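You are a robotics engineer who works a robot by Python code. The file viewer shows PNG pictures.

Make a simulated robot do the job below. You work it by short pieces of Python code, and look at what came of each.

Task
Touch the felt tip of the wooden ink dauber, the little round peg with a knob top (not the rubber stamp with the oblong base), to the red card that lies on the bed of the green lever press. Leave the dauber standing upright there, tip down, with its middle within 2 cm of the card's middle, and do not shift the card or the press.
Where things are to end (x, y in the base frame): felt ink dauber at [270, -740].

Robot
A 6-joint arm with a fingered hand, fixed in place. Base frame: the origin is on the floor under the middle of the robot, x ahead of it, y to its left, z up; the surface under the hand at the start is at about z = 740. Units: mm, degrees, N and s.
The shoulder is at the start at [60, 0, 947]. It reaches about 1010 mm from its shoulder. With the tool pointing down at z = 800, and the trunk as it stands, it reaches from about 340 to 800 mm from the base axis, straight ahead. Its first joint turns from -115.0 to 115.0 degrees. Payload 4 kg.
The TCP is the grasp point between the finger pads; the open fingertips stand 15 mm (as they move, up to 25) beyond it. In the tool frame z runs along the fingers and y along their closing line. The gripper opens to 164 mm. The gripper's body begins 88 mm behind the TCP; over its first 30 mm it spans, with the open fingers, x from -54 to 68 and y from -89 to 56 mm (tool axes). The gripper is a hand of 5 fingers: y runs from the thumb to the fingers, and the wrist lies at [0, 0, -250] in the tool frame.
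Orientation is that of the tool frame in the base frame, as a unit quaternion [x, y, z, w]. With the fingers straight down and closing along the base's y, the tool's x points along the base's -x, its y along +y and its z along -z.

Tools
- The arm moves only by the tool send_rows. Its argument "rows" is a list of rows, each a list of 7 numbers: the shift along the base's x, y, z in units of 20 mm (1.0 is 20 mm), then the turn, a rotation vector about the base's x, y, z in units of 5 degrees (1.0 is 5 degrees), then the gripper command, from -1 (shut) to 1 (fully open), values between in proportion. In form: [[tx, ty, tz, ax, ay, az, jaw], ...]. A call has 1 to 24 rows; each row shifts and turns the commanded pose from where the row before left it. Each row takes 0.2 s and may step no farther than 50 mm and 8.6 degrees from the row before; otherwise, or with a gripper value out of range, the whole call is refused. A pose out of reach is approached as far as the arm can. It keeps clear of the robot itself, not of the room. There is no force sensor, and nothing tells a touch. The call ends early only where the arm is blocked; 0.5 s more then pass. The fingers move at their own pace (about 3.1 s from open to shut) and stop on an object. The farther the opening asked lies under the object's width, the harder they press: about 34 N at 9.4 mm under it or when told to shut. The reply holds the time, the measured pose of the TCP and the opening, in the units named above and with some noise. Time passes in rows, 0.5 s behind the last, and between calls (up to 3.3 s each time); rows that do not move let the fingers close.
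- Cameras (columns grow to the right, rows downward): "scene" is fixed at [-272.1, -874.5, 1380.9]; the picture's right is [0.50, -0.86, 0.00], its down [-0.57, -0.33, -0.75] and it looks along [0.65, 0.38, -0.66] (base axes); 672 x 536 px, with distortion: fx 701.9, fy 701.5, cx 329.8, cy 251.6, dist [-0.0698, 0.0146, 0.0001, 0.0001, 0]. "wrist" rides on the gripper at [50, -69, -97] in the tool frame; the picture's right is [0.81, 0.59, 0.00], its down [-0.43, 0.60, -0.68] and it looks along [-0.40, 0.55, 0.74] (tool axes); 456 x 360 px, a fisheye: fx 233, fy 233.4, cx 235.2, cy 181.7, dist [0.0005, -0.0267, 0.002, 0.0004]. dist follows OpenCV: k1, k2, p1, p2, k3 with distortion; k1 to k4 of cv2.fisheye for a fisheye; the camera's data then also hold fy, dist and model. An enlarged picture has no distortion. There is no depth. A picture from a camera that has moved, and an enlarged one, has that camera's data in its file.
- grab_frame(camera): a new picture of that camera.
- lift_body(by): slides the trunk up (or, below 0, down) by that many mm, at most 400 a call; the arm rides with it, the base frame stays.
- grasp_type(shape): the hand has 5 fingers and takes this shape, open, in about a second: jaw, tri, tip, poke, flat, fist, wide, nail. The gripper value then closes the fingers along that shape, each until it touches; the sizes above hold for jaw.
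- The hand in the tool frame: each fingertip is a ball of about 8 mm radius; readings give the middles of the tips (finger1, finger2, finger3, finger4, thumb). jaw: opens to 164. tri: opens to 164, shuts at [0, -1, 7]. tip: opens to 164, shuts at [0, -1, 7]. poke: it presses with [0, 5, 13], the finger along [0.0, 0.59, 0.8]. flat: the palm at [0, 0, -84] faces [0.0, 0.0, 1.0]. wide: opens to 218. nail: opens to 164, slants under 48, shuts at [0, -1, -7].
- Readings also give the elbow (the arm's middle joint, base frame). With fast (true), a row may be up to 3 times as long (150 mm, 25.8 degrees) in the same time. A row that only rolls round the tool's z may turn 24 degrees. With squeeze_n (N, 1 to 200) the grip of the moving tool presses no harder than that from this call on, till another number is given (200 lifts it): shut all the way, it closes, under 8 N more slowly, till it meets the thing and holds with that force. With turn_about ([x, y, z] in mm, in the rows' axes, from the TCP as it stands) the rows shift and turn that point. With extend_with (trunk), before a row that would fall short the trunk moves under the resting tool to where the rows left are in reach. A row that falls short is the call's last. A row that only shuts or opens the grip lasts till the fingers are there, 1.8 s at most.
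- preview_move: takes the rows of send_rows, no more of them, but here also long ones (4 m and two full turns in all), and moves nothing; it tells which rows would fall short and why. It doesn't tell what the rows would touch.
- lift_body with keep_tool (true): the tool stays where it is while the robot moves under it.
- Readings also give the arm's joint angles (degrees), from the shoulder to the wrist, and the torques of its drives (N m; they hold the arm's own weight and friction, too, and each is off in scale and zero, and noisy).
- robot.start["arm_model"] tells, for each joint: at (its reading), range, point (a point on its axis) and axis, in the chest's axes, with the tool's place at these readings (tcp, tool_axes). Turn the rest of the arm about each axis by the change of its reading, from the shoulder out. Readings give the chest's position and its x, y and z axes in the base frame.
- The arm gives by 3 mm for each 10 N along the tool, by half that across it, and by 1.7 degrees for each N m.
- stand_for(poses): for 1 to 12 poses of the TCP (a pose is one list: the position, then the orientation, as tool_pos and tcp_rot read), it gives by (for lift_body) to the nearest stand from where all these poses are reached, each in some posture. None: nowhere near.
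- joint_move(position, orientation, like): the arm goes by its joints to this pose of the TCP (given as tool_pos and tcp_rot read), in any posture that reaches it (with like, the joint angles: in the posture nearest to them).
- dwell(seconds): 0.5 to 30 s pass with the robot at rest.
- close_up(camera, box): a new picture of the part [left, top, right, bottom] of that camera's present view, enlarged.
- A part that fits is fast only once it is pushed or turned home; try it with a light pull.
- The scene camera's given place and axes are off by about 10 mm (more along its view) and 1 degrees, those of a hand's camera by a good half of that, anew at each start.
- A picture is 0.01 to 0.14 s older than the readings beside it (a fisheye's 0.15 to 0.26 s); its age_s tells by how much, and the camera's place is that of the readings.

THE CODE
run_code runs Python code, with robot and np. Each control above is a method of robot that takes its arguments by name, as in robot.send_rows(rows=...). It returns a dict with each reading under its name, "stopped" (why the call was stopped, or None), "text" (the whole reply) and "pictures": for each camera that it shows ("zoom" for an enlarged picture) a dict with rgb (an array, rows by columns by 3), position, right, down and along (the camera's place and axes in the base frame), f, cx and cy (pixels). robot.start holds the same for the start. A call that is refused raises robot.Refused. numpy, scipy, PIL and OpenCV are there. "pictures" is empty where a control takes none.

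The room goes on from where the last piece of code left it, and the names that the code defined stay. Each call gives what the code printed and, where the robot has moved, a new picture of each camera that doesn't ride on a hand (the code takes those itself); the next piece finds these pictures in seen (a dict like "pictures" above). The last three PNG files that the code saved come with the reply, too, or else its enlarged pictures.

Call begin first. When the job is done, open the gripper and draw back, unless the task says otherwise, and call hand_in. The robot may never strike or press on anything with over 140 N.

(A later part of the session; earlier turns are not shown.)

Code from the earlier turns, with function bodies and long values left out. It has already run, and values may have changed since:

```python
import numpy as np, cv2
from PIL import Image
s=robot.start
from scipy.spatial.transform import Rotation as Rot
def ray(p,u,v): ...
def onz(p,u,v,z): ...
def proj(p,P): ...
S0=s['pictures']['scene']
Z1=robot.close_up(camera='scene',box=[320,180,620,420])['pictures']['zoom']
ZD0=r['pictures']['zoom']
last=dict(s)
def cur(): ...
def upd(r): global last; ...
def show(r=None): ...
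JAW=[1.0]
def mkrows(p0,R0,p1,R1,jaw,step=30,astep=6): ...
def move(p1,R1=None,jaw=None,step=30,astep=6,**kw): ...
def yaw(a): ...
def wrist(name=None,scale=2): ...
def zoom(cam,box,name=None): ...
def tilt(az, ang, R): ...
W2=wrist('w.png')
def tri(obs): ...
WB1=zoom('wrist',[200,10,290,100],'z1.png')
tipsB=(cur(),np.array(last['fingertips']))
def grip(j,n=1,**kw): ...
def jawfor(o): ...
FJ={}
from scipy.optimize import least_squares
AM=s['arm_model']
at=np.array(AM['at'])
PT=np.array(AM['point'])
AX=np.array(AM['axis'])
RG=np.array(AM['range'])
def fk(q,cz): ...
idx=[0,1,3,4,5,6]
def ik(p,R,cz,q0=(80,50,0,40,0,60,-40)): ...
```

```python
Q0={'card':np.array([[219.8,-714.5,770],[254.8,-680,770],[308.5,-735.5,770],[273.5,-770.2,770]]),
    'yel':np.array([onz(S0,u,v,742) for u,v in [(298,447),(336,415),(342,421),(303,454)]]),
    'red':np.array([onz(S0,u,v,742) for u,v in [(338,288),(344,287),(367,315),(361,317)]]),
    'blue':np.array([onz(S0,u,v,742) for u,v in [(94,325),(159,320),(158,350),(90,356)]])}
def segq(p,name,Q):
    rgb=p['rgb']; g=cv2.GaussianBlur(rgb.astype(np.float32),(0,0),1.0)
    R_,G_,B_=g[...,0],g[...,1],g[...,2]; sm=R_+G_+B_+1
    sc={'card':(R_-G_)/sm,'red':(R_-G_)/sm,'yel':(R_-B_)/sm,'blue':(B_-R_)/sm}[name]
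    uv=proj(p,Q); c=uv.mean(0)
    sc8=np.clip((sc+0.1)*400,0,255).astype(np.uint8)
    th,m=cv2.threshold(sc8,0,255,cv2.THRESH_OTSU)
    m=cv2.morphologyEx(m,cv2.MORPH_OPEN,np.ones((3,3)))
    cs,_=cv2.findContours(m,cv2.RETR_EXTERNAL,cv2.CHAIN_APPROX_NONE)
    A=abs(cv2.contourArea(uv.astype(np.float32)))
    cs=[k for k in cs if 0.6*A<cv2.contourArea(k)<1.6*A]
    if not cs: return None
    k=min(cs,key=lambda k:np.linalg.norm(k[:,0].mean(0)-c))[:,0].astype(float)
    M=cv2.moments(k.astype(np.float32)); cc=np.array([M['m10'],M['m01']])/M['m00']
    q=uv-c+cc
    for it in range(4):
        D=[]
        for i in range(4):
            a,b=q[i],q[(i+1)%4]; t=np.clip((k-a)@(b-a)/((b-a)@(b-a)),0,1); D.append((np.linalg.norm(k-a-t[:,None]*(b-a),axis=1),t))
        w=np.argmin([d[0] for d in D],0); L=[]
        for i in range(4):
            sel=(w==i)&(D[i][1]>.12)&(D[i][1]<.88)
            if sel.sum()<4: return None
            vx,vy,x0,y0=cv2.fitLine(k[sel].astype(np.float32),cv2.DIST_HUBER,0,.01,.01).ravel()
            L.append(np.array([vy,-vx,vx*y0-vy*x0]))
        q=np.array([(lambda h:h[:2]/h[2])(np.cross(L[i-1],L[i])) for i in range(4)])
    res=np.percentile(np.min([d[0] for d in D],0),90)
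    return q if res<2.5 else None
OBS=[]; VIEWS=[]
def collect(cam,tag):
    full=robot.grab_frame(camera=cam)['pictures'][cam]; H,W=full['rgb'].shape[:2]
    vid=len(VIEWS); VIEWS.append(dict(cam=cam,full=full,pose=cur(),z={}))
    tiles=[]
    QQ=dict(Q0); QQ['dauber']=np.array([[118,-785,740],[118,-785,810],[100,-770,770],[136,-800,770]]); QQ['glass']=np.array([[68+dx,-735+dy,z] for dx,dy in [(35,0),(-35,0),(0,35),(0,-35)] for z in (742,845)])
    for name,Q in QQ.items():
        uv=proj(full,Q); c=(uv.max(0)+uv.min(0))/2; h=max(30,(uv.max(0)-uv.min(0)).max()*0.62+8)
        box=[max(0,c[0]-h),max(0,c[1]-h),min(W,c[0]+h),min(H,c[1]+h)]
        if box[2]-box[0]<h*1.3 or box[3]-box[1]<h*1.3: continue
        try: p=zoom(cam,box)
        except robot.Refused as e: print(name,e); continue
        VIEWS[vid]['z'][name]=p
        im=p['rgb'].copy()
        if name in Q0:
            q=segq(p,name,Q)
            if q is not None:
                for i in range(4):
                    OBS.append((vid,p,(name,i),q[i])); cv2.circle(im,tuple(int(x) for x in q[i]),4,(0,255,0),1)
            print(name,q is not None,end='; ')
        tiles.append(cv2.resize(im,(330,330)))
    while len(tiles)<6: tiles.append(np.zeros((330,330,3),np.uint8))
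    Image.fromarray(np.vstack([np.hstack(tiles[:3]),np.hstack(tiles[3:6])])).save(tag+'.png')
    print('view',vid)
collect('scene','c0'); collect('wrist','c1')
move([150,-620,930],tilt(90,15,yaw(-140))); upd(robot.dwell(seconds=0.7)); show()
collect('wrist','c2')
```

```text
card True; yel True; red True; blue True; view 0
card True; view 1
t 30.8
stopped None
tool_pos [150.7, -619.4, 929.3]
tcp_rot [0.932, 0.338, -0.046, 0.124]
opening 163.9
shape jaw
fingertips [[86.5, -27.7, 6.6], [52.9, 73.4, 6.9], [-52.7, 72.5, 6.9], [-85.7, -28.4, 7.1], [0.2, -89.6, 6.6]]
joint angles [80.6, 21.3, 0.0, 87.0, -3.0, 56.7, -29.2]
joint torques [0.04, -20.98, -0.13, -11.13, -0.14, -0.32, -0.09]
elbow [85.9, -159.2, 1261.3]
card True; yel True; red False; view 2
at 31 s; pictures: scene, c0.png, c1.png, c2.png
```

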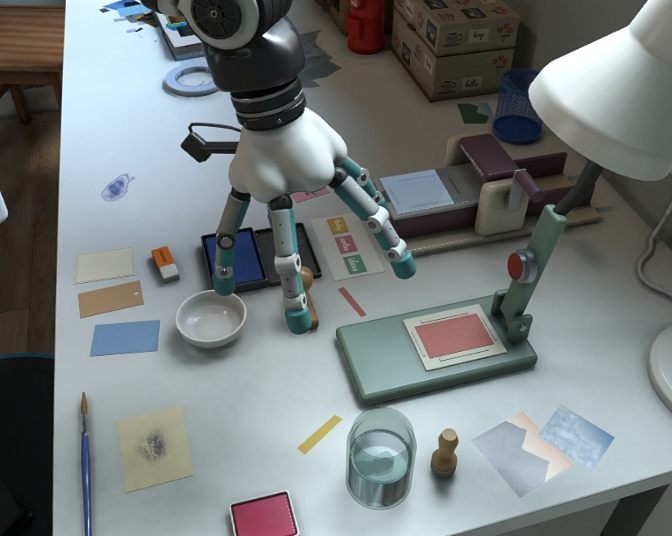

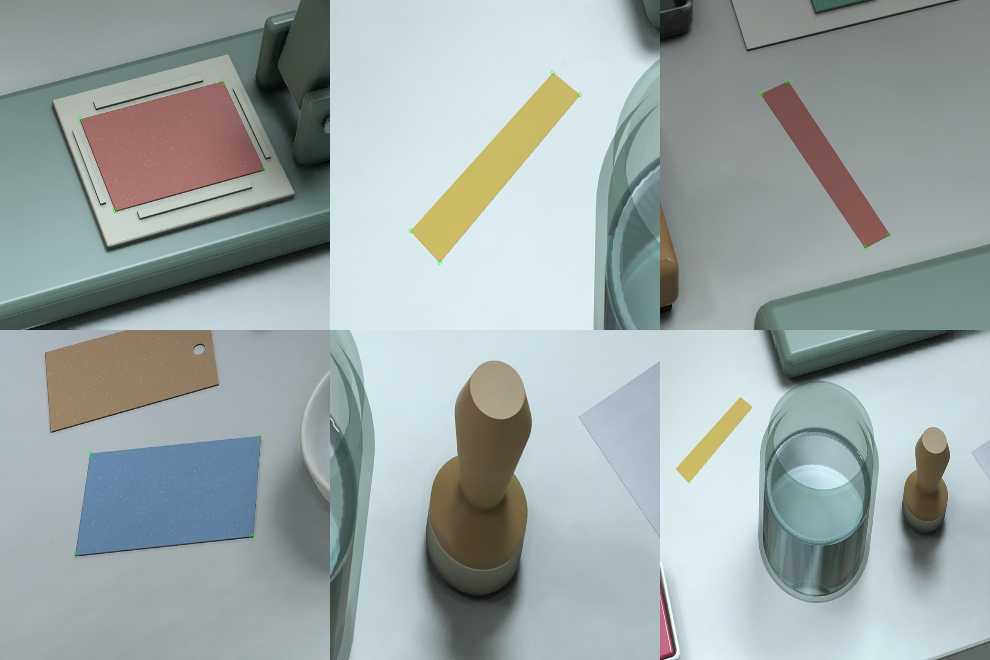

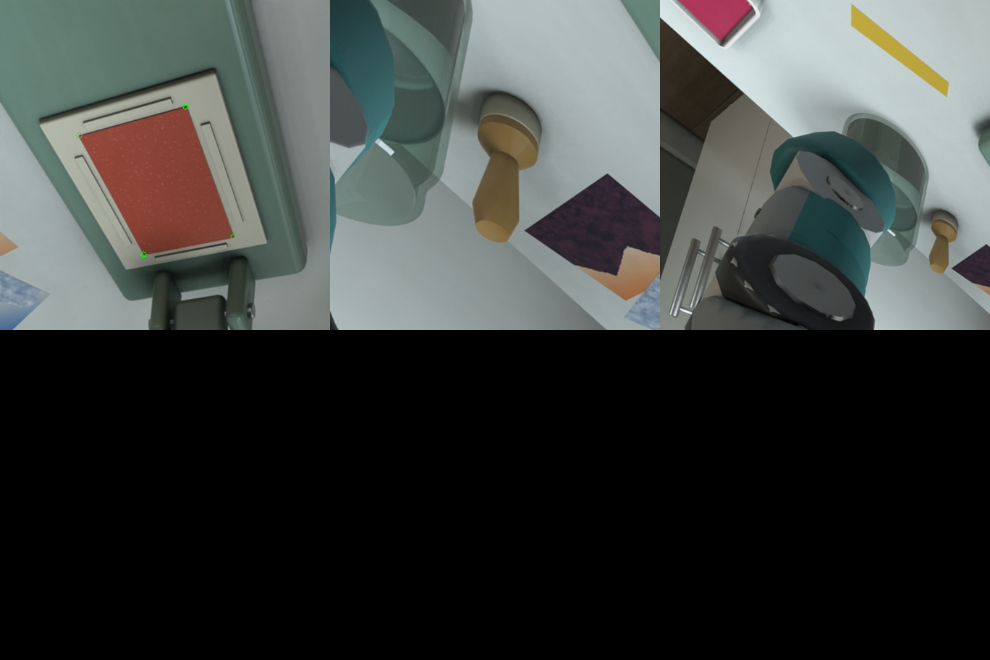

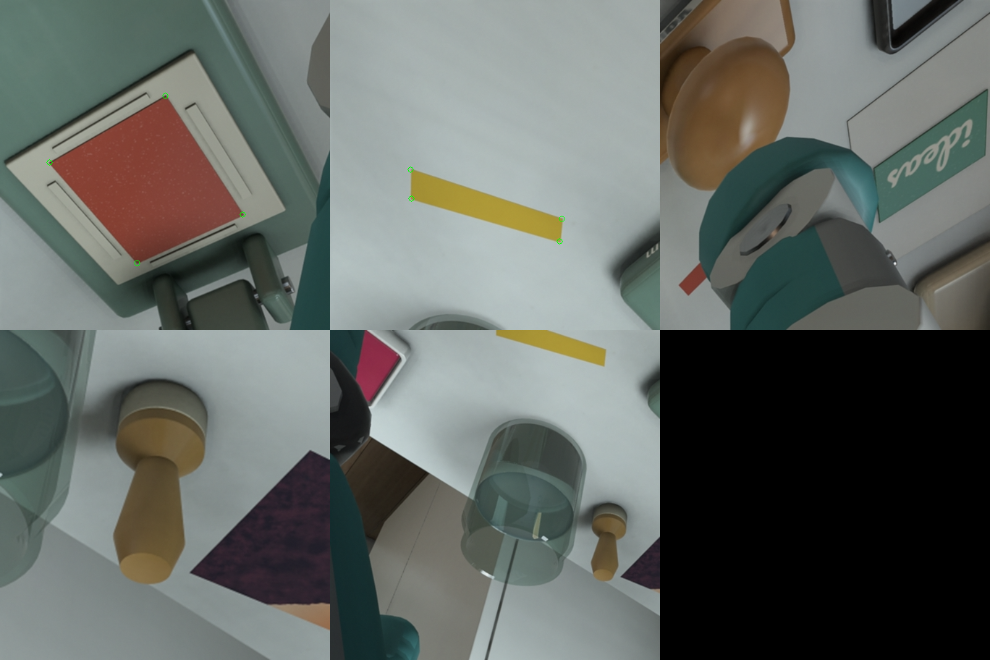

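```python
move([130,-620,940],tilt(95,12,yaw(-60))); upd(robot.dwell(seconds=0.7)); print(last['tool_pos'],last['joint angles']); collect('wrist','c0')
move([190,-600,940],tilt(100,10,yaw(-200))); upd(robot.dwell(seconds=0.7)); print(last['tool_pos'],last['joint angles']); collect('wrist','c0')
move([140,-620,960],tilt(90,8,yaw(-290))); upd(robot.dwell(seconds=0.7)); print(last['tool_pos'],last['joint angles']); collect('wrist','c0')
move([130,-700,930],tilt(90,12,yaw(-170))); upd(robot.dwell(seconds=0.7)); print(last['tool_pos'],last['joint angles']); collect('wrist','c1')
move([130,-720,930],tilt(90,12,yaw(-100))); upd(robot.dwell(seconds=0.7)); print(last['tool_pos'],last['joint angles']); collect('wrist','c2')
```

```text
[130.0, -620.3, 940.8] [83.4, 22.6, 0.0, 83.1, -0.5, 62.5, -113.5]
card True; yel True; red True; blue True; view 3
[189.5, -600.8, 939.8] [77.6, 22.3, 0.0, 83.2, -0.7, 64.4, 32.6]
card True; yel True; blue True; view 4
[140.4, -621.0, 960.3] [82.3, 25.2, 0.0, 76.1, -1.0, 70.7, 118.1]
yel True; red True; blue True; view 5
[129.8, -700.0, 930.8] [83.9, 37.2, 0.0, 62.2, -1.2, 68.6, -3.7]
card False; yel True; view 6
[129.3, -722.2, 929.4] [84.1, 42.0, 0.0, 54.6, -1.1, 71.5, -74.1]
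card True; red False; view 7
at 53 s; pictures: scene, c0.png, c1.png, c2.png
```

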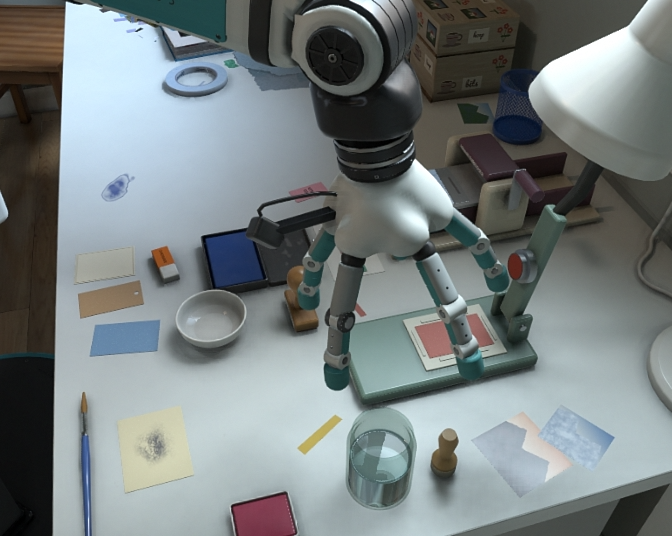

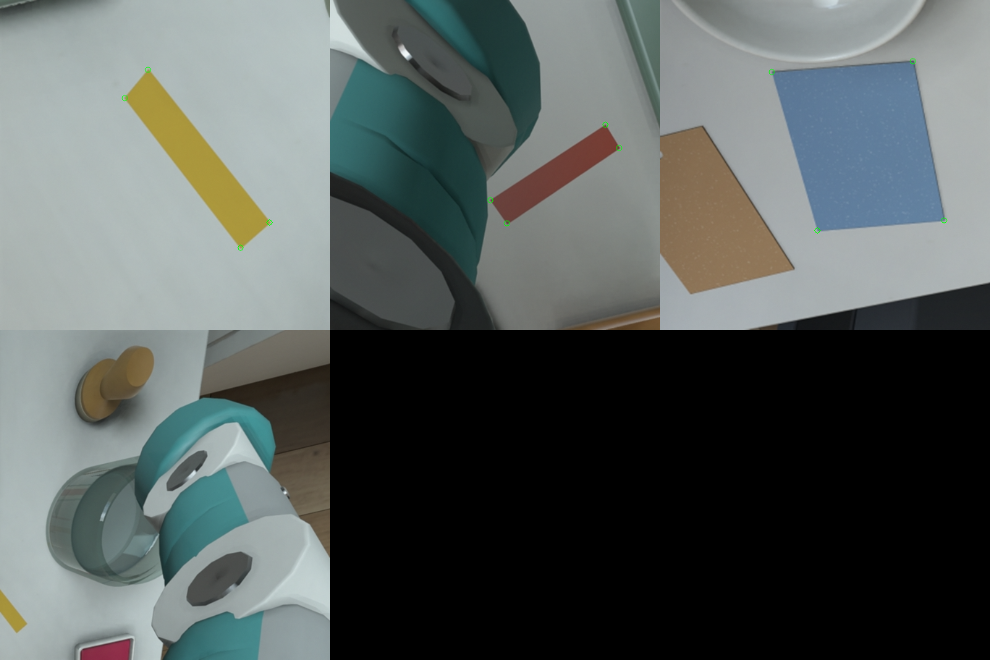

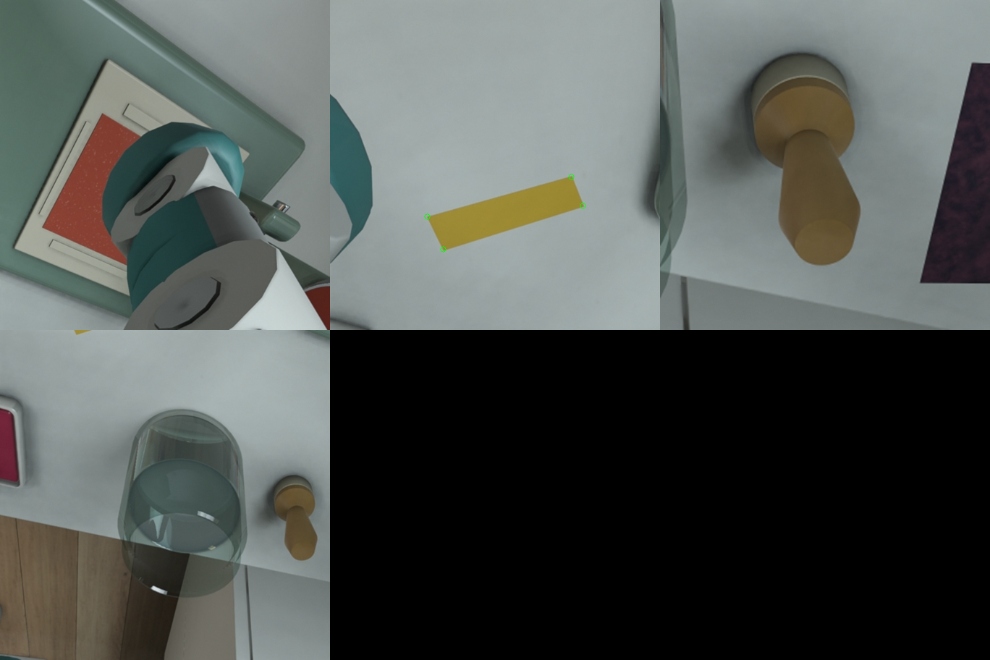

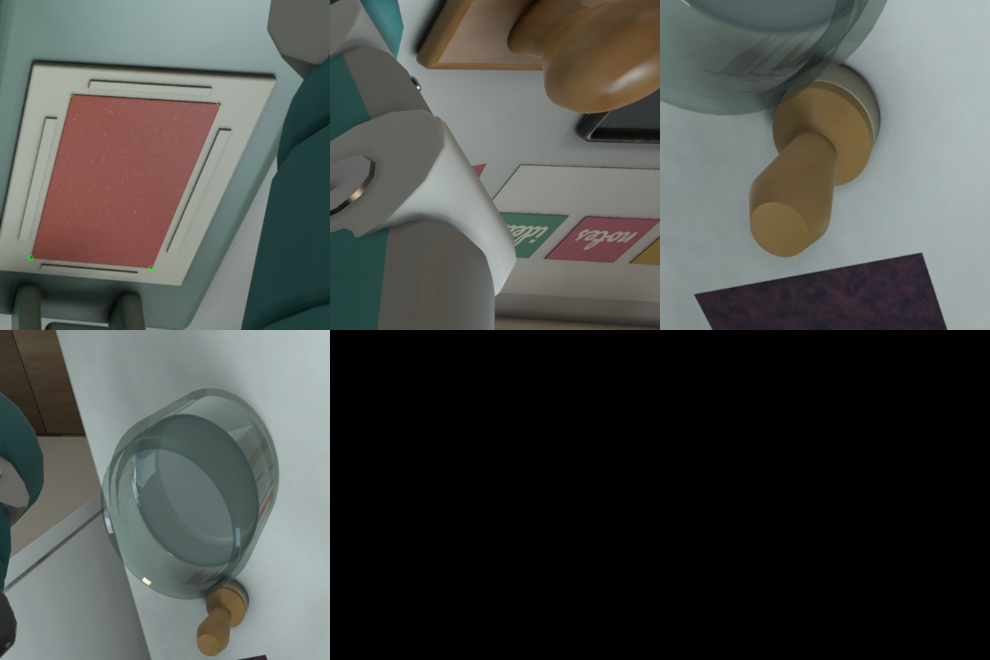

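```python
keys=sorted(set(o[2] for o in OBS)); nV=len(VIEWS)
X0=np.array([Q0[k[0]][k[1]] for k in keys])
def corr(p,cam,pose,x,dv=None):
    q=dict(p)
    if cam=='scene': dR=Rot.from_rotvec(np.radians(x[0:3])); dt=x[3:6]
    else:
        R=pose[1]; dR=Rot.from_rotvec(R.apply(np.radians(x[6:9]))); dt=R.apply(x[9:12])
        if dv is not None: dR=Rot.from_rotvec(np.radians(dv[:3]))*dR; dt=dt+dv[3:]
    for k in ('right','down','along'): q[k]=dR.apply(np.array(p[k],float))
    q['position']=p['position']+dt
    return q
groups={}
for vid,p,key,uv in OBS: groups.setdefault((vid,id(p)),[vid,p,[],[]]); groups[(vid,id(p))][2].append(keys.index(key)); groups[(vid,id(p))][3].append(uv)
def resid(x,verbose=False):
    dv=x[12:12+6*nV].reshape(nV,6); X=x[12+6*nV:].reshape(-1,3); out=[]
    for vid,p,ks,uv in groups.values():
        V=VIEWS[vid]; q=corr(p,V['cam'],V['pose'],x,dv[vid])
        e=(proj(q,X[ks])-np.array(uv))/p['f']*1000
        if verbose: print(vid,keys[ks[0]][0],np.abs(e).max().round(2))
        out.append(e.ravel()/(0.4 if V['cam']=='scene' else 1.0))
    out+= [x[0:3]/1.0,x[3:6]/12,x[6:9]/0.6,x[9:12]/6,(dv[:,:3]/0.12).ravel(),(dv[:,3:]/0.6).ravel()]
    zt=np.array([X[i,2] for i,k in enumerate(keys) if k[0] in('yel','red')]); out.append((zt-zt.mean())/0.3)
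    zc=np.array([X[i,2] for i,k in enumerate(keys) if k[0]=='card']); out.append((zc-zc.mean())/0.3)
    return np.concatenate(out)
sol=least_squares(resid,np.r_[np.zeros(12+6*nV),X0.ravel()],loss='soft_l1')
CX=sol.x; resid(CX,True)
cov=np.linalg.inv(sol.jac.T@sol.jac); sd=np.sqrt(np.diag(cov))
print('scene',CX[:6].round(2),'wrist',CX[6:12].round(2),sd[:12].round(2))
print(CX[12:12+6*nV].reshape(nV,6).round(2))
XP=CX[12+6*nV:].reshape(-1,3)
for k,X,e in zip(keys,XP,sd[12+6*nV:].reshape(-1,3)): print(k,X.round(1),e.round(1))
CARD=np.array([X for k,X in zip(keys,XP) if k[0]=='card']); print('card centre',CARD.mean(0))
def cv_(vid,name):
    V=VIEWS[vid]; return corr(V['z'][name] if name else V['full'],V['cam'],V['pose'],CX,CX[12:12+6*nV].reshape(nV,6)[vid])
def cs(p): return corr(p,'scene',None,CX)
def cw(p,pose=None): return corr(p,'wrist',pose or cur(),CX)
```

```text
0 card 0.66
0 yel 0.14
0 red 0.17
0 blue 2.5
1 card 1.05
2 card 1.63
2 yel 0.39
3 card 1.87
3 yel 0.45
3 red 0.23
3 blue 8.89
4 card 50.03
4 yel 0.16
4 blue 31.79
5 yel 0.45
5 red 0.21
5 blue 6.83
6 yel 0.36
7 card 0.71
scene [-0.47  0.77 -0.49 -4.99 -4.2   3.86] wrist [ 0.72  0.16 -0.05 -0.18  7.8   0.68] [0.16 0.15 0.31 3.64 3.14 3.98 0.12 0.1  0.31 0.75 0.75 2.42]
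[[ 0.    0.   -0.    0.    0.    0.  ]
 [-0.02 -0.03  0.03  0.06  0.05  0.04]
 [-0.02  0.02 -0.12 -0.63  0.48  0.78]
 [-0.03 -0.01  0.07  0.31 -0.48 -0.17]
 [ 0.11  0.01 -0.06  0.49 -0.21  0.33]
 [-0.18  0.08  0.02 -0.42  0.07 -1.89]
 [ 0.02 -0.02  0.02  0.1   0.06 -0.1 ]
 [-0.01  0.01  0.02 -0.02  0.03  0.01]]
('blue', 0) [  83.2 -339.3  737.1] [1.9 2.2 2.9]
('blue', 1) [ 130.  -404.   737.6] [1.6 1.8 2.9]
('blue', 2) [  91.3 -428.1  731.8] [1.5 1.8 2.9]
('blue', 3) [  43.1 -367.6  736.2] [1.8 2.1 2.9]
('card', 0) [ 223.3 -725.8  758.8] [0.7 1.1 2.7]
('card', 1) [ 258.6 -690.5  758.9] [0.8 1.1 2.6]
('card', 2) [ 314.3 -747.   759.3] [1.2 1.5 2.7]
('card', 3) [ 280.2 -782.9  758.6] [1.1 1.5 2.7]
('red', 0) [ 287.4 -569.7  736.8] [1.4 1.2 2.8]
('red', 1) [ 294.9 -574.5  736.8] [1.5 1.2 2.8]
('red', 2) [ 265.9 -623.4  736.9] [1.1 1.  2.8]
('red', 3) [ 259.  -619.2  736.9] [1.1 1.  2.8]
('yel', 0) [  59.6 -647.7  736.8] [0.8 0.8 2.8]
('yel', 1) [ 116.2 -662.   737. ] [0.5 0.7 2.8]
('yel', 2) [ 114.8 -671.6  736.9] [0.5 0.7 2.8]
('yel', 3) [  56.8 -658.7  736.8] [0.8 0.8 2.8]
card centre [ 269.07034359 -736.57048771  758.90142855]
at 53 s; pictures: none, as the robot has not moved
```

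```python
def runBA():
    global keys,nV,groups,CX,XP,CARD
    ob=[o for o in OBS if o[2][0]!='blue' and not (o[0]==4 and o[2][0]=='card')]
    keys=sorted(set(o[2] for o in ob)); nV=len(VIEWS)
    X0=np.array([Q0[k[0]][k[1]] for k in keys]); groups={}
    for vid,p,key,uv in ob: groups.setdefault((vid,id(p)),[vid,p,[],[]]); groups[(vid,id(p))][2].append(keys.index(key)); groups[(vid,id(p))][3].append(uv)
    sol=least_squares(resid,np.r_[np.zeros(12+6*nV),X0.ravel()],loss='soft_l1'); CX=sol.x; resid(CX,True)
    sd=np.sqrt(np.diag(np.linalg.inv(sol.jac.T@sol.jac)))
    print('scene',CX[:6].round(2),'wrist',CX[6:12].round(2),sd[:12].round(2))
    XP=CX[12+6*nV:].reshape(-1,3); CARD=np.array([X for k,X in zip(keys,XP) if k[0]=='card']); print('card',CARD.round(1),CARD.mean(0),'table',XP[4:,2].mean())
runBA()
def tp(vid,name,u,v):
    p=cv_(vid,name); H,W=p['rgb'].shape[:2]; return (p,(u+.5)*W/330-.5,(v+.5)*H/330-.5)
print('top',tri([(cs(ZD0),364,164),tp(2,'dauber',149,238),tp(6,'dauber',163,242),tp(7,'dauber',121,229),tp(1,'dauber',165,229)]))
Image.fromarray(VIEWS[6]['z']['dauber']['rgb']).resize((912,912),Image.BICUBIC).save('z1.png')
Image.fromarray(VIEWS[6]['z']['glass']['rgb']).resize((912,912),Image.BICUBIC).save('z2.png')
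Image.fromarray(VIEWS[0]['z']['glass']['rgb']).save('z3.png')
print([VIEWS[v]['z'][n]['rgb'].shape for v,n in [(6,'dauber'),(6,'glass'),(0,'glass')]])
```

```text
0 card 0.27
0 yel 0.17
0 red 0.11
1 card 0.58
2 card 0.35
2 yel 0.71
3 card 0.51
3 yel 0.25
3 red 0.29
4 yel 0.26
5 yel 0.48
5 red 0.3
6 yel 0.38
7 card 0.2
scene [-0.32  0.5  -0.69 -8.55 -4.12  1.33] wrist [ 0.37  0.41 -0.   -1.46  5.63  0.32] [0.23 0.31 0.32 4.33 3.99 5.04 0.18 0.19 0.31 1.19 1.09 2.44]
card [[ 223.2 -725.9  758.9]
 [ 258.7 -690.5  759.1]
 [ 315.4 -747.6  759.1]
 [ 280.  -783.   758.9]] [ 269.3105236  -736.75665031  759.03740544] table 737.0604603070299
top (array([ 114.4, -790.5,  796.5]), [0.4, 0.8, 1.1, 0.3, 1.2])
[(456, 456, 3), (456, 456, 3), (538, 672, 3)]
at 53 s; pictures: z1.png, z2.png, z3.png
```

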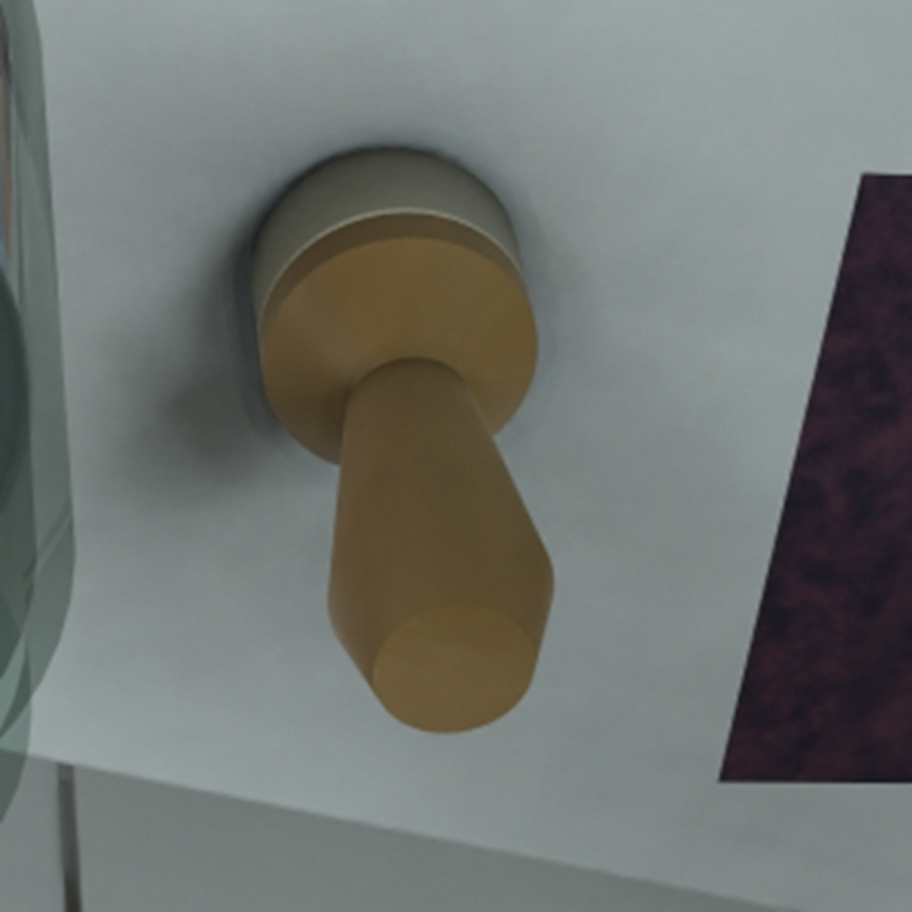

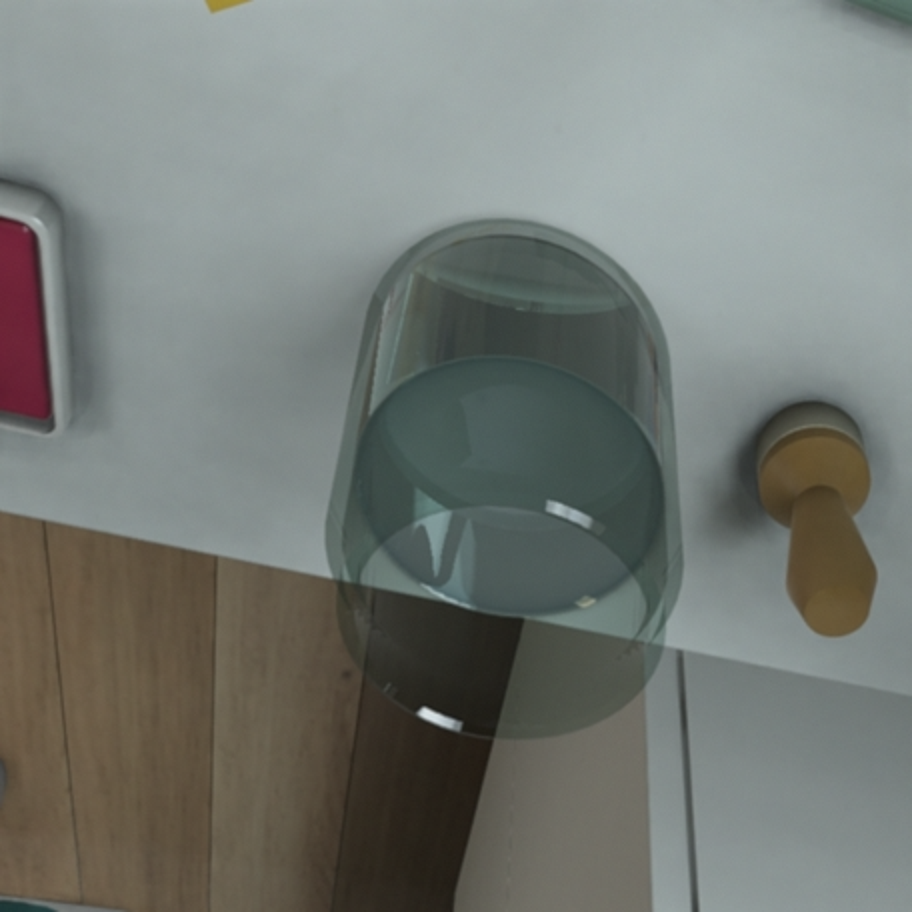

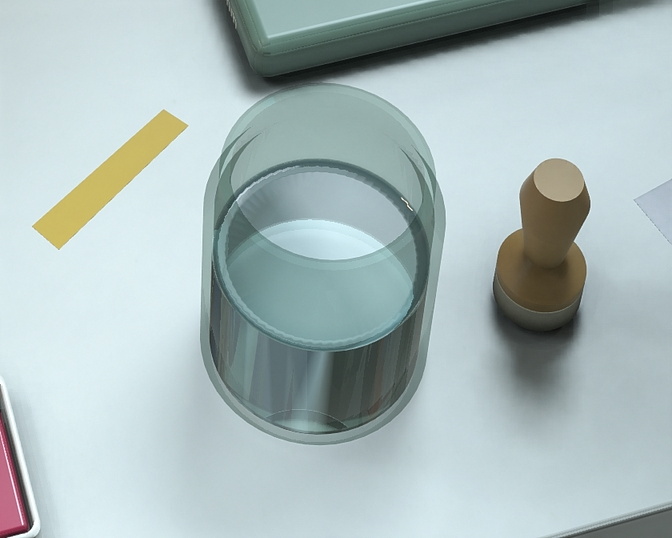

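```python
ZT=737.0
def fitcirc(obs,x0,fix=None):
    def f(x):
        out=[]
        for p,u,v in obs:
            P=onz(p,u,v,x[2]); out.append(np.hypot(P[0]-x[0],P[1]-x[1])-x[3])
        if fix is not None: out.append(10*(x[2]-fix))
        return out
    r=least_squares(f,x0); return r.x.round(1),np.round(r.fun,1)
g6=cv_(6,'glass'); g0=cv_(0,'glass')
h=lambda L:[(g6,(u+.5)/2-.5,(v+.5)/2-.5) for u,v in L]
print('rim',fitcirc(h([(337,610),(360,675),(430,724),(510,739),(600,718),(655,670),(667,625)])+[(g0,*q) for q in [(330,83),(270,98),(235,130),(390,100),(425,135),(436,170),(222,165)]],[65,-740,830,28]))
print('foot',fitcirc(h([(378,295),(420,243),(500,219),(580,238),(640,290),(667,345)])+[(g0,*q) for q in [(203,365),(230,410),(315,444),(390,420),(425,375)]],[65,-740,737,32],ZT))
def circ(c,z,r,n=60):
    a=np.linspace(0,2*np.pi,n); return np.stack([c[0]+r*np.cos(a),c[1]+r*np.sin(a),np.full(n,z)],1)
def overlay(p,curves,scale=1,col=(255,0,0)):
    im=cv2.resize(p['rgb'],None,fx=scale,fy=scale,interpolation=cv2.INTER_CUBIC)
    for C in curves:
        uv=(proj(p,C)+.5)*scale-.5; cv2.polylines(im,[np.round(uv*16).astype(np.int32)],False,col,1,cv2.LINE_AA,4)
    return im
DC=np.array([114.4,-790.5]); PROF=[(0,13),(10,13),(14,13),(19,6),(50,9.5),(60,6.5)]
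dm=lambda c,z0:[circ(c,z0+z,r) for z,r in PROF]
Image.fromarray(overlay(cv_(6,'dauber'),dm(DC,ZT),2)).save('z1.png')
Image.fromarray(overlay(cs(ZD0),dm(DC,ZT),1)).save('z2.png')
# finger joints in the tool frame
for o,pts in [(44,[(135,156),(222,321),(340,343),(405,373)]),(20,[(135,156),(249,303),(367,320),(430,347)])]:
    p,(P,R),tips,op=FJ[o]; p=cs(p)
    for (u,v),xx in zip(pts,[0,-9,-8,0]):
        a,d=ray(p,u,v); a=R.inv().apply(a-P); d=R.inv().apply(d); print(o,(a+d*(xx-a[0])/d[0]).round(1),end=' ')
    print(tips[4])
```

```text
rim (array([  66. , -740.3,  825.4,   29.1]), array([ 0.1,  0.8,  0.3, -0.3, -0.8,  0. ,  0.3,  0.2, -0.5, -0.5,  0.7,
        0.3, -0.4, -0.2]))
foot (array([  66.3, -740.1,  737. ,   32. ]), array([ 0.1, -0.3, -0.6, -0.5, -0.3,  0.8,  1.3,  0.4, -1.2, -0.8,  1.1,
        0.1]))
44 [  0.  -47.1 -87. ] 44 [ -9.  -61.6 -39.5] 44 [ -8.  -41.3 -11.4] 44 [  0.  -32.4  10.5] [  0.1 -28.5   6.1]
20 [  0.  -47.1 -87. ] 20 [ -9.  -52.6 -37.9] 20 [ -8.  -31.2 -10.7] 20 [  0.  -21.8  10.2] [  0.  -17.8   7.2]
at 53 s; pictures: z1.png, z2.png
```

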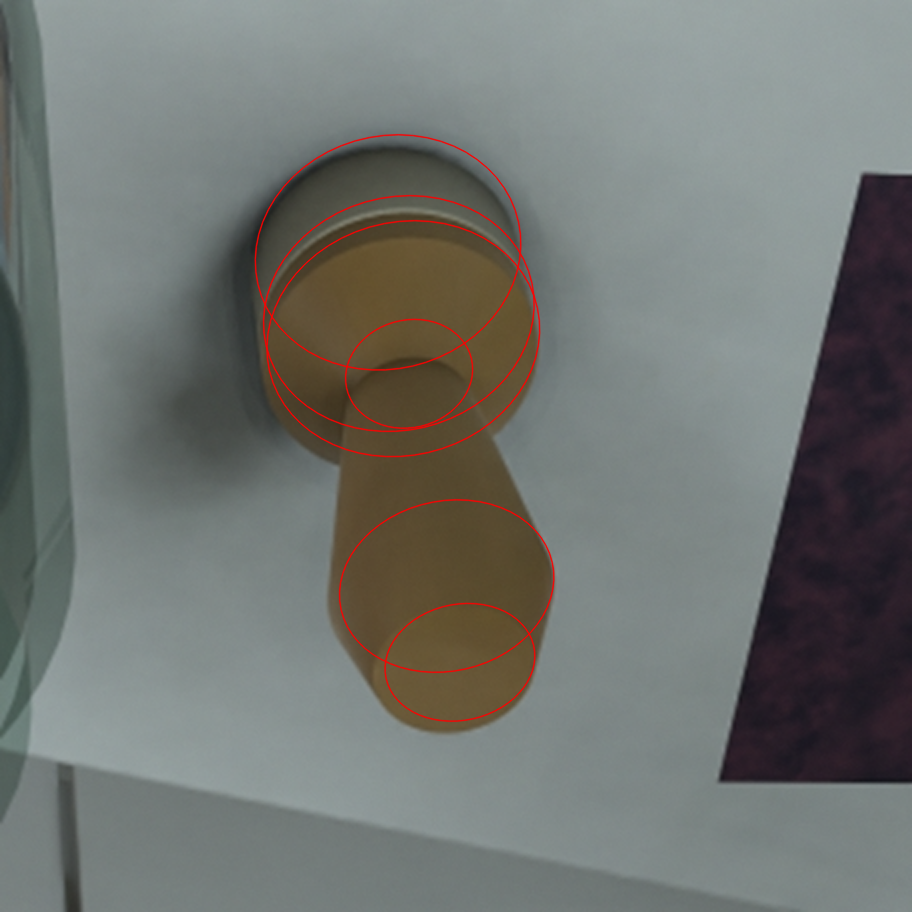

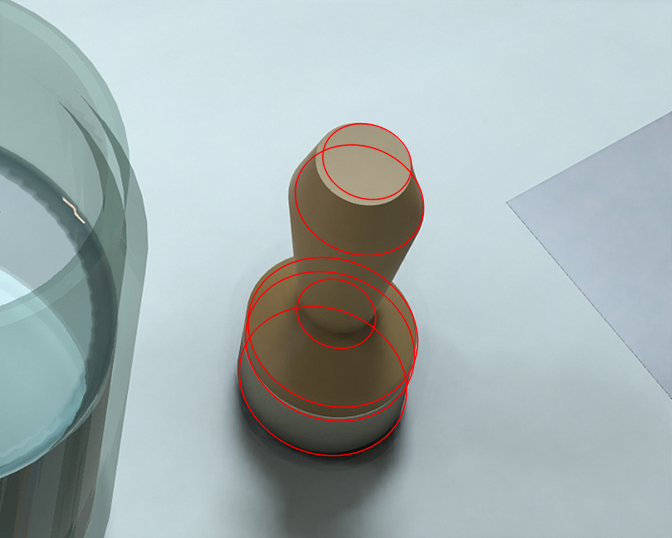

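```python
DC=np.array([114.1,-790.8]); PROF=[(0,13),(10,13),(14,13),(23,6),(50,10),(60,7)]
poseB=tipsB[0]; W2c=cw(W2,poseB); S0c=cs(S0); Z1c=cs(Z1); WB1c=cw(WB1,poseB)
print('shade',tri([(W2c,214,244),(S0c,605,118)]))
print('lever top',tri([(W2c,258.5,160),(S0c,550,209)]))
print('die face',tri([(W2c,255,116.5),(Z1c,431,192)]))
CC=CARD.mean(0); ax=(CARD[2]+CARD[3]-CARD[0]-CARD[1]); ax[2]=0; ax/=np.linalg.norm(ax); sx=np.cross([0,0,1],ax); print(ax)
def onmid(p,u,v,off=0):
    o,d=ray(p,u,v); t=((CC+off*sx-o)@sx)/(d@sx); P=o+t*d; return np.round([(P-CC)@ax,P[2]],1)
print('die',onmid(Z1c,431,192),'top',onmid(Z1c,523,72),'hinge',onmid(Z1c,449,329,-24),'bracket',onmid(Z1c,424,312,-22),'handle',onmid(S0c,597,168))
GC=np.array([66.1,-740.2])
def handpts(op):
    rt=op/2+8; k=(rt-18)/11.
    chain=np.array([(46,-88),(52+8*k,-39-k),(30+10*k,-11-k),(rt,7)]); rad=[11,12,11,9]
    P=[];Rr=[]
    for a in np.radians([-18,54,126,198,270]):
        for i in range(3):
            for t in np.linspace(0,1,7):
                r,z=chain[i]*(1-t)+chain[i+1]*t; P.append([r*np.cos(a),r*np.sin(a),z]); Rr.append(rad[i]*(1-t)+rad[i+1]*t)
    P+= [[0,0,-115],[0,0,-160],[0,0,-200],[0,0,-250],[50,-69,-97],[55,-76,-110]]; Rr+=[55,42,50,65,20,20]
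    return np.array(P),np.array(Rr)
def dcyl(P,c,r,z0,z1):
    a=np.hypot(P[:,0]-c[0],P[:,1]-c[1])-r; b=np.maximum(z0-P[:,2],P[:,2]-z1)
    return np.where((a<0)&(b<0),np.maximum(a,b),np.hypot(np.maximum(a,0),np.maximum(b,0)))
def clear_glass(p,R,op):
    P,r=handpts(op); P=R.apply(P)+p
    return float((np.minimum(dcyl(P,GC,33,700,812),dcyl(P,GC,30,700,826))-r).min())
res=[]
for t in (10,15,20,25,30):
  for az in range(20,100,10):
    best=max((clear_glass(np.r_[DC,784]-7*tilt(az,t,yaw(y)).apply([0,0,1]),tilt(az,t,yaw(y)),40),y) for y in range(-170,-98,3))
    R=tilt(az,t,yaw(best[1])); q,e=ik(np.r_[DC,784]-7*R.apply([0,0,1]),R,1000)
    print(t,az,round(best[0],1),best[1],q,e)
```

```text
shade (array([ 278.5, -830. , 1076.8]), [0.3, 0.3])
lever top (array([ 334.3, -797.6,  925.8]), [1.3, 1.3])
die face (array([ 311.8, -779.2,  854.8]), [0.3, 0.3])
[ 0.70469175 -0.7095136   0.        ]
die [ 60.  855.5] top [ 94.3 924.7] hinge [ 73.8 775.5] bracket [ 57.5 791.3] handle [130.2 974.5]
10 20 -0.3 -170 [82.9 79.9  0.  13.9 -9.9 81.  -2.1] 13.2
10 30 -1.7 -170 [83.1 80.5  0.  12.6 -9.3 81.  -2.3] 8.5
10 40 -2.8 -170 [83.4 81.   0.  11.8 -8.5 80.8 -2.6] 4.2
10 50 -3.7 -170 [83.7 80.9  0.  11.8 -7.3 80.3 -2.9] 0.4
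10 60 -4.7 -170 [84.2 74.3  0.  24.2 -6.1 73.5 -2.9] 0.0
10 70 -5.5 -170 [84.7 71.8  0.  28.8 -4.5 70.4 -3.5] 0.0
10 80 -5.8 -170 [85.3 70.4  0.  31.4 -2.7 68.5 -4.5] 0.0
10 90 -5.5 -170 [85.8 69.8  0.  32.5 -0.8 67.7 -5.6] 0.0
15 20 0.2 -167 [ 81.4  80.6   0.   13.3 -14.9  81.   -3. ] 10.2
15 30 -0.6 -167 [ 81.6  81.3   0.   11.8 -14.1  80.8  -3.2] 3.2
15 40 -1.7 -167 [ 82.   74.1   0.   25.3 -13.3  73.   -1.9] 0.0
15 50 -3.5 -167 [ 82.5  69.3   0.   34.2 -12.   66.7  -1.7] 0.0
15 60 -4.7 -167 [ 83.2  66.3   0.   39.6 -10.1  62.3  -2.4] 0.0
15 70 -6.0 -167 [84.  64.4  0.  43.2 -7.6 59.1 -3.8] 0.0
15 80 -6.6 -167 [84.8 63.2  0.  45.4 -4.7 56.9 -5.8] 0.0
15 90 -7.5 -167 [85.7 62.7  0.  46.4 -1.4 55.9 -8.1] 0.0
20 20 2.0 -167 [ 79.8  81.2   0.   12.9 -19.9  81.   -0.8] 7.5
20 30 -0.2 -167 [ 80.1  76.6   0.   21.6 -19.4  75.5   0.8] 0.0
20 40 -2.4 -164 [ 80.6  68.9   0.   35.8 -18.8  65.9  -0.3] 0.0
20 50 -3.7 -164 [ 81.3  64.7   0.   43.6 -17.4  59.3   0. ] 0.0
20 60 -5.2 -164 [ 82.2  61.8   0.   49.  -15.   54.1  -0.9] 0.0
20 70 -6.7 -164 [ 83.2  59.8   0.   52.7 -11.6  50.1  -3.1] 0.0
20 80 -8.2 -164 [84.4 58.5  0.  55.  -7.2 47.4 -6.4] 0.0
20 90 -9.8 -164 [ 85.6  57.9   0.   56.1  -2.1  46.  -10.4] 0.0
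25 20 3.3 -167 [ 78.3  82.    0.   12.7 -25.   81.    1.5] 5.4
25 30 0.2 -164 [ 78.6  72.5   0.   30.3 -25.2  70.5   2.5] 0.0
25 40 -1.3 -164 [ 79.2  65.9   0.   42.6 -24.9  61.1   5. ] 0.0
25 50 -4.2 -164 [ 80.1  61.7   0.   50.5 -23.7  53.6   5.8] 0.0
25 60 -6.7 -161 [ 81.1  58.6   0.   56.1 -21.2  47.3   1.9] 0.0
25 70 -8.5 -161 [ 82.4  56.4   0.   60.1 -16.9  42.2  -1. ] 0.0
25 80 -10.3 -161 [ 83.9  55.    0.   62.7 -10.8  38.6  -5.8] 0.0
25 90 -11.0 -164 [85.4 54.4  0.  63.8 -3.2 36.9 -9.3] 0.0
30 20 4.0 -167 [ 76.8  82.7   0.   12.8 -30.2  81.    3.9] 3.6
30 30 1.2 -164 [ 77.2  70.6   0.   35.5 -31.1  67.6   7.3] 0.0
30 40 -1.9 -164 [ 77.8  64.    0.   47.7 -31.6  57.5  10.9] 0.0
30 50 -4.2 -161 [ 78.8  59.6   0.   55.9 -31.1  49.    9.7] 0.0
30 60 -6.7 -161 [ 80.1  56.3   0.   62.  -28.9  41.6   9.4] 0.0
30 70 -10.1 -161 [ 81.7  53.9   0.   66.3 -24.3  35.3   6.3] 0.0
30 80 -11.9 -161 [ 83.4  52.4   0.   69.1 -16.3  30.6  -0.4] 0.0
30 90 -11.9 -161 [ 85.3  51.7   0.   70.4  -5.   28.1 -10.5] 0.0
at 53 s; pictures: none, as the robot has not moved
```

```python
def handpts(op,shape='tri'):
    rt=op/2+8; k=(rt-18)/11.
    chain=np.array([(46,-88),(52+8*k,-39-k),(30+10*k,-11-k),(rt,7)]); rad=[10,10.5,9.5,9]
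    spl=np.array([(46,-88),(80,-52),(102,-26),(116,-9)])
    P=[];Rr=[];ID=[]
    for j,a in enumerate(np.radians([-18,54,126,198,270])):
        ch=spl if (shape=='tri' and j in(0,3)) else chain
        for i in range(3):
            for t in np.linspace(0,1,9):
                r,z=ch[i]*(1-t)+ch[i+1]*t; P.append([r*np.cos(a),r*np.sin(a),z]); Rr.append(rad[i]*(1-t)+rad[i+1]*t); ID.append(j)
    P+= [[0,0,-115],[0,0,-160],[0,0,-200],[0,0,-250],[50,-69,-97],[55,-76,-110]]; Rr+=[55,42,50,62,20,20]; ID+=[5]*6
    return np.array(P),np.array(Rr),np.array(ID)
HP={}
def clear_glass(p,R,op,shape='tri',per=False):
    if (op,shape) not in HP: HP[(op,shape)]=handpts(op,shape)
    P,r,ID=HP[(op,shape)]; P=R.apply(P)+p
    d=np.minimum(dcyl(P,GC,33,700,812),dcyl(P,GC,30,700,826))-r
    if per: return [round(float(d[ID==j].min()),1) for j in range(6)]
    return float(d.min())
def gp(R,z=786,c=None): return np.r_[DC if c is None else c,z]-7*R.apply([0,0,1])
for t in (12,15,18,22):
  for az in range(30,80,10):
    ys=np.arange(-360,0,2); c=np.array([clear_glass(gp(tilt(az,t,yaw(y))),tilt(az,t,yaw(y)),36) for y in ys])
    pk=[(int(ys[i]),round(c[i],1)) for i in range(len(ys)) if c[i]>=c[i-1] and c[i]>=c[(i+1)%len(ys)] and c[i]>2]
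    R=tilt(az,t,yaw(-120)); q,e=ik(gp(R),R,1030)
    print(t,az,pk,q[[3,5]],e)
```

```text
12 30 [(-234, np.float64(7.1)), (-178, np.float64(7.0)), (-90, np.float64(7.1)), (-34, np.float64(7.0))] [11.8 79.2] 5.9
12 40 [(-232, np.float64(5.7)), (-176, np.float64(6.2)), (-88, np.float64(5.7)), (-32, np.float64(6.2))] [11.8 78.5] 0.7
12 50 [(-232, np.float64(5.0)), (-176, np.float64(5.5)), (-88, np.float64(5.0)), (-32, np.float64(5.5))] [26.5 70.1] 0.0
12 60 [(-232, np.float64(4.0)), (-176, np.float64(4.6)), (-88, np.float64(4.0)), (-32, np.float64(4.6))] [32.6 65.8] 0.0
12 70 [(-232, np.float64(3.0)), (-176, np.float64(3.5)), (-88, np.float64(3.0)), (-32, np.float64(3.5))] [36.2 62.9] 0.0
15 30 [(-232, np.float64(8.0)), (-176, np.float64(7.7)), (-88, np.float64(8.0)), (-32, np.float64(7.7))] [11.8 78.8] 2.8
15 40 [(-232, np.float64(6.6)), (-176, np.float64(7.0)), (-88, np.float64(6.6)), (-32, np.float64(7.0))] [26.1 70.5] 0.0
15 50 [(-232, np.float64(4.9)), (-176, np.float64(5.4)), (-88, np.float64(4.9)), (-32, np.float64(5.4))] [34.8 64.3] 0.0
15 60 [(-232, np.float64(3.6)), (-176, np.float64(3.6)), (-88, np.float64(3.6)), (-32, np.float64(3.6))] [40.1 59.9] 0.0
15 70 [(-232, np.float64(2.4)), (-174, np.float64(2.5)), (-88, np.float64(2.4)), (-30, np.float64(2.5))] [43.6 56.7] 0.0
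18 30 [(-232, np.float64(7.9)), (-176, np.float64(8.4)), (-88, np.float64(7.9)), (-32, np.float64(8.4))] [14.7 77.2] 0.0
18 40 [(-230, np.float64(6.9)), (-176, np.float64(7.3)), (-86, np.float64(6.9)), (-32, np.float64(7.3))] [32.8 66.1] 0.0
18 50 [(-230, np.float64(5.4)), (-174, np.float64(5.1)), (-86, np.float64(5.4)), (-30, np.float64(5.1))] [40.6 59.8] 0.0
18 60 [(-230, np.float64(3.7)), (-174, np.float64(4.0)), (-86, np.float64(3.7)), (-30, np.float64(4.0))] [45.9 54.9] 0.0
18 70 [(-230, np.float64(2.3)), (-174, np.float64(2.7)), (-86, np.float64(2.3)), (-30, np.float64(2.7))] [49.5 51.2] 0.0
22 30 [(-310, np.float64(2.9)), (-230, np.float64(9.3)), (-178, np.float64(8.9)), (-86, np.float64(9.3)), (-34, np.float64(8.9))] [26.2 71. ] 0.0
22 40 [(-230, np.float64(6.6)), (-176, np.float64(7.6)), (-86, np.float64(6.6)), (-32, np.float64(7.6))] [39.  61.7] 0.0
22 50 [(-228, np.float64(5.1)), (-174, np.float64(5.7)), (-84, np.float64(5.1)), (-30, np.float64(5.7))] [46.7 54.7] 0.0
22 60 [(-228, np.float64(3.3)), (-174, np.float64(3.3)), (-84, np.float64(3.3)), (-30, np.float64(3.3))] [52.2 49. ] 0.0
22 70 [] [56.  44.6] 0.0
at 53 s; pictures: none, as the robot has not moved
```

```python
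move([110,-640,960],tilt(130,38,yaw(-95))); upd(robot.dwell(seconds=0.7)); show()
collect('wrist','c0')
W3=wrist(); pose3=cur()
uv=proj(cw(W3),[278,-830,1090])[0]; print(uv)
WL=zoom('wrist',[uv[0]-70,uv[1]-70,uv[0]+70,min(360,uv[1]+70)],'z1.png')
SL=zoom('scene',[480,0,672,200],'z2.png')
```

```text
t 55.7
stopped None
tool_pos [109.9, -639.2, 959.9]
tcp_rot [0.7, 0.636, -0.014, 0.323]
opening 163.9
shape jaw
fingertips [[86.5, -27.7, 6.6], [52.9, 73.4, 6.9], [-52.7, 72.5, 6.9], [-85.7, -28.4, 7.1], [0.2, -89.6, 6.6]]
joint angles [95.4, 15.8, 0.0, 96.6, 37.6, 45.6, -111.5]
joint torques [-0.25, -18.86, -0.04, -11.74, 0.41, -0.24, -0.12]
elbow [46.7, -132.1, 1279.2]
card True; red False; view 8
[212.02864539 284.07824672]
at 56 s; pictures: scene, c0.png, z1.png, z2.png
```

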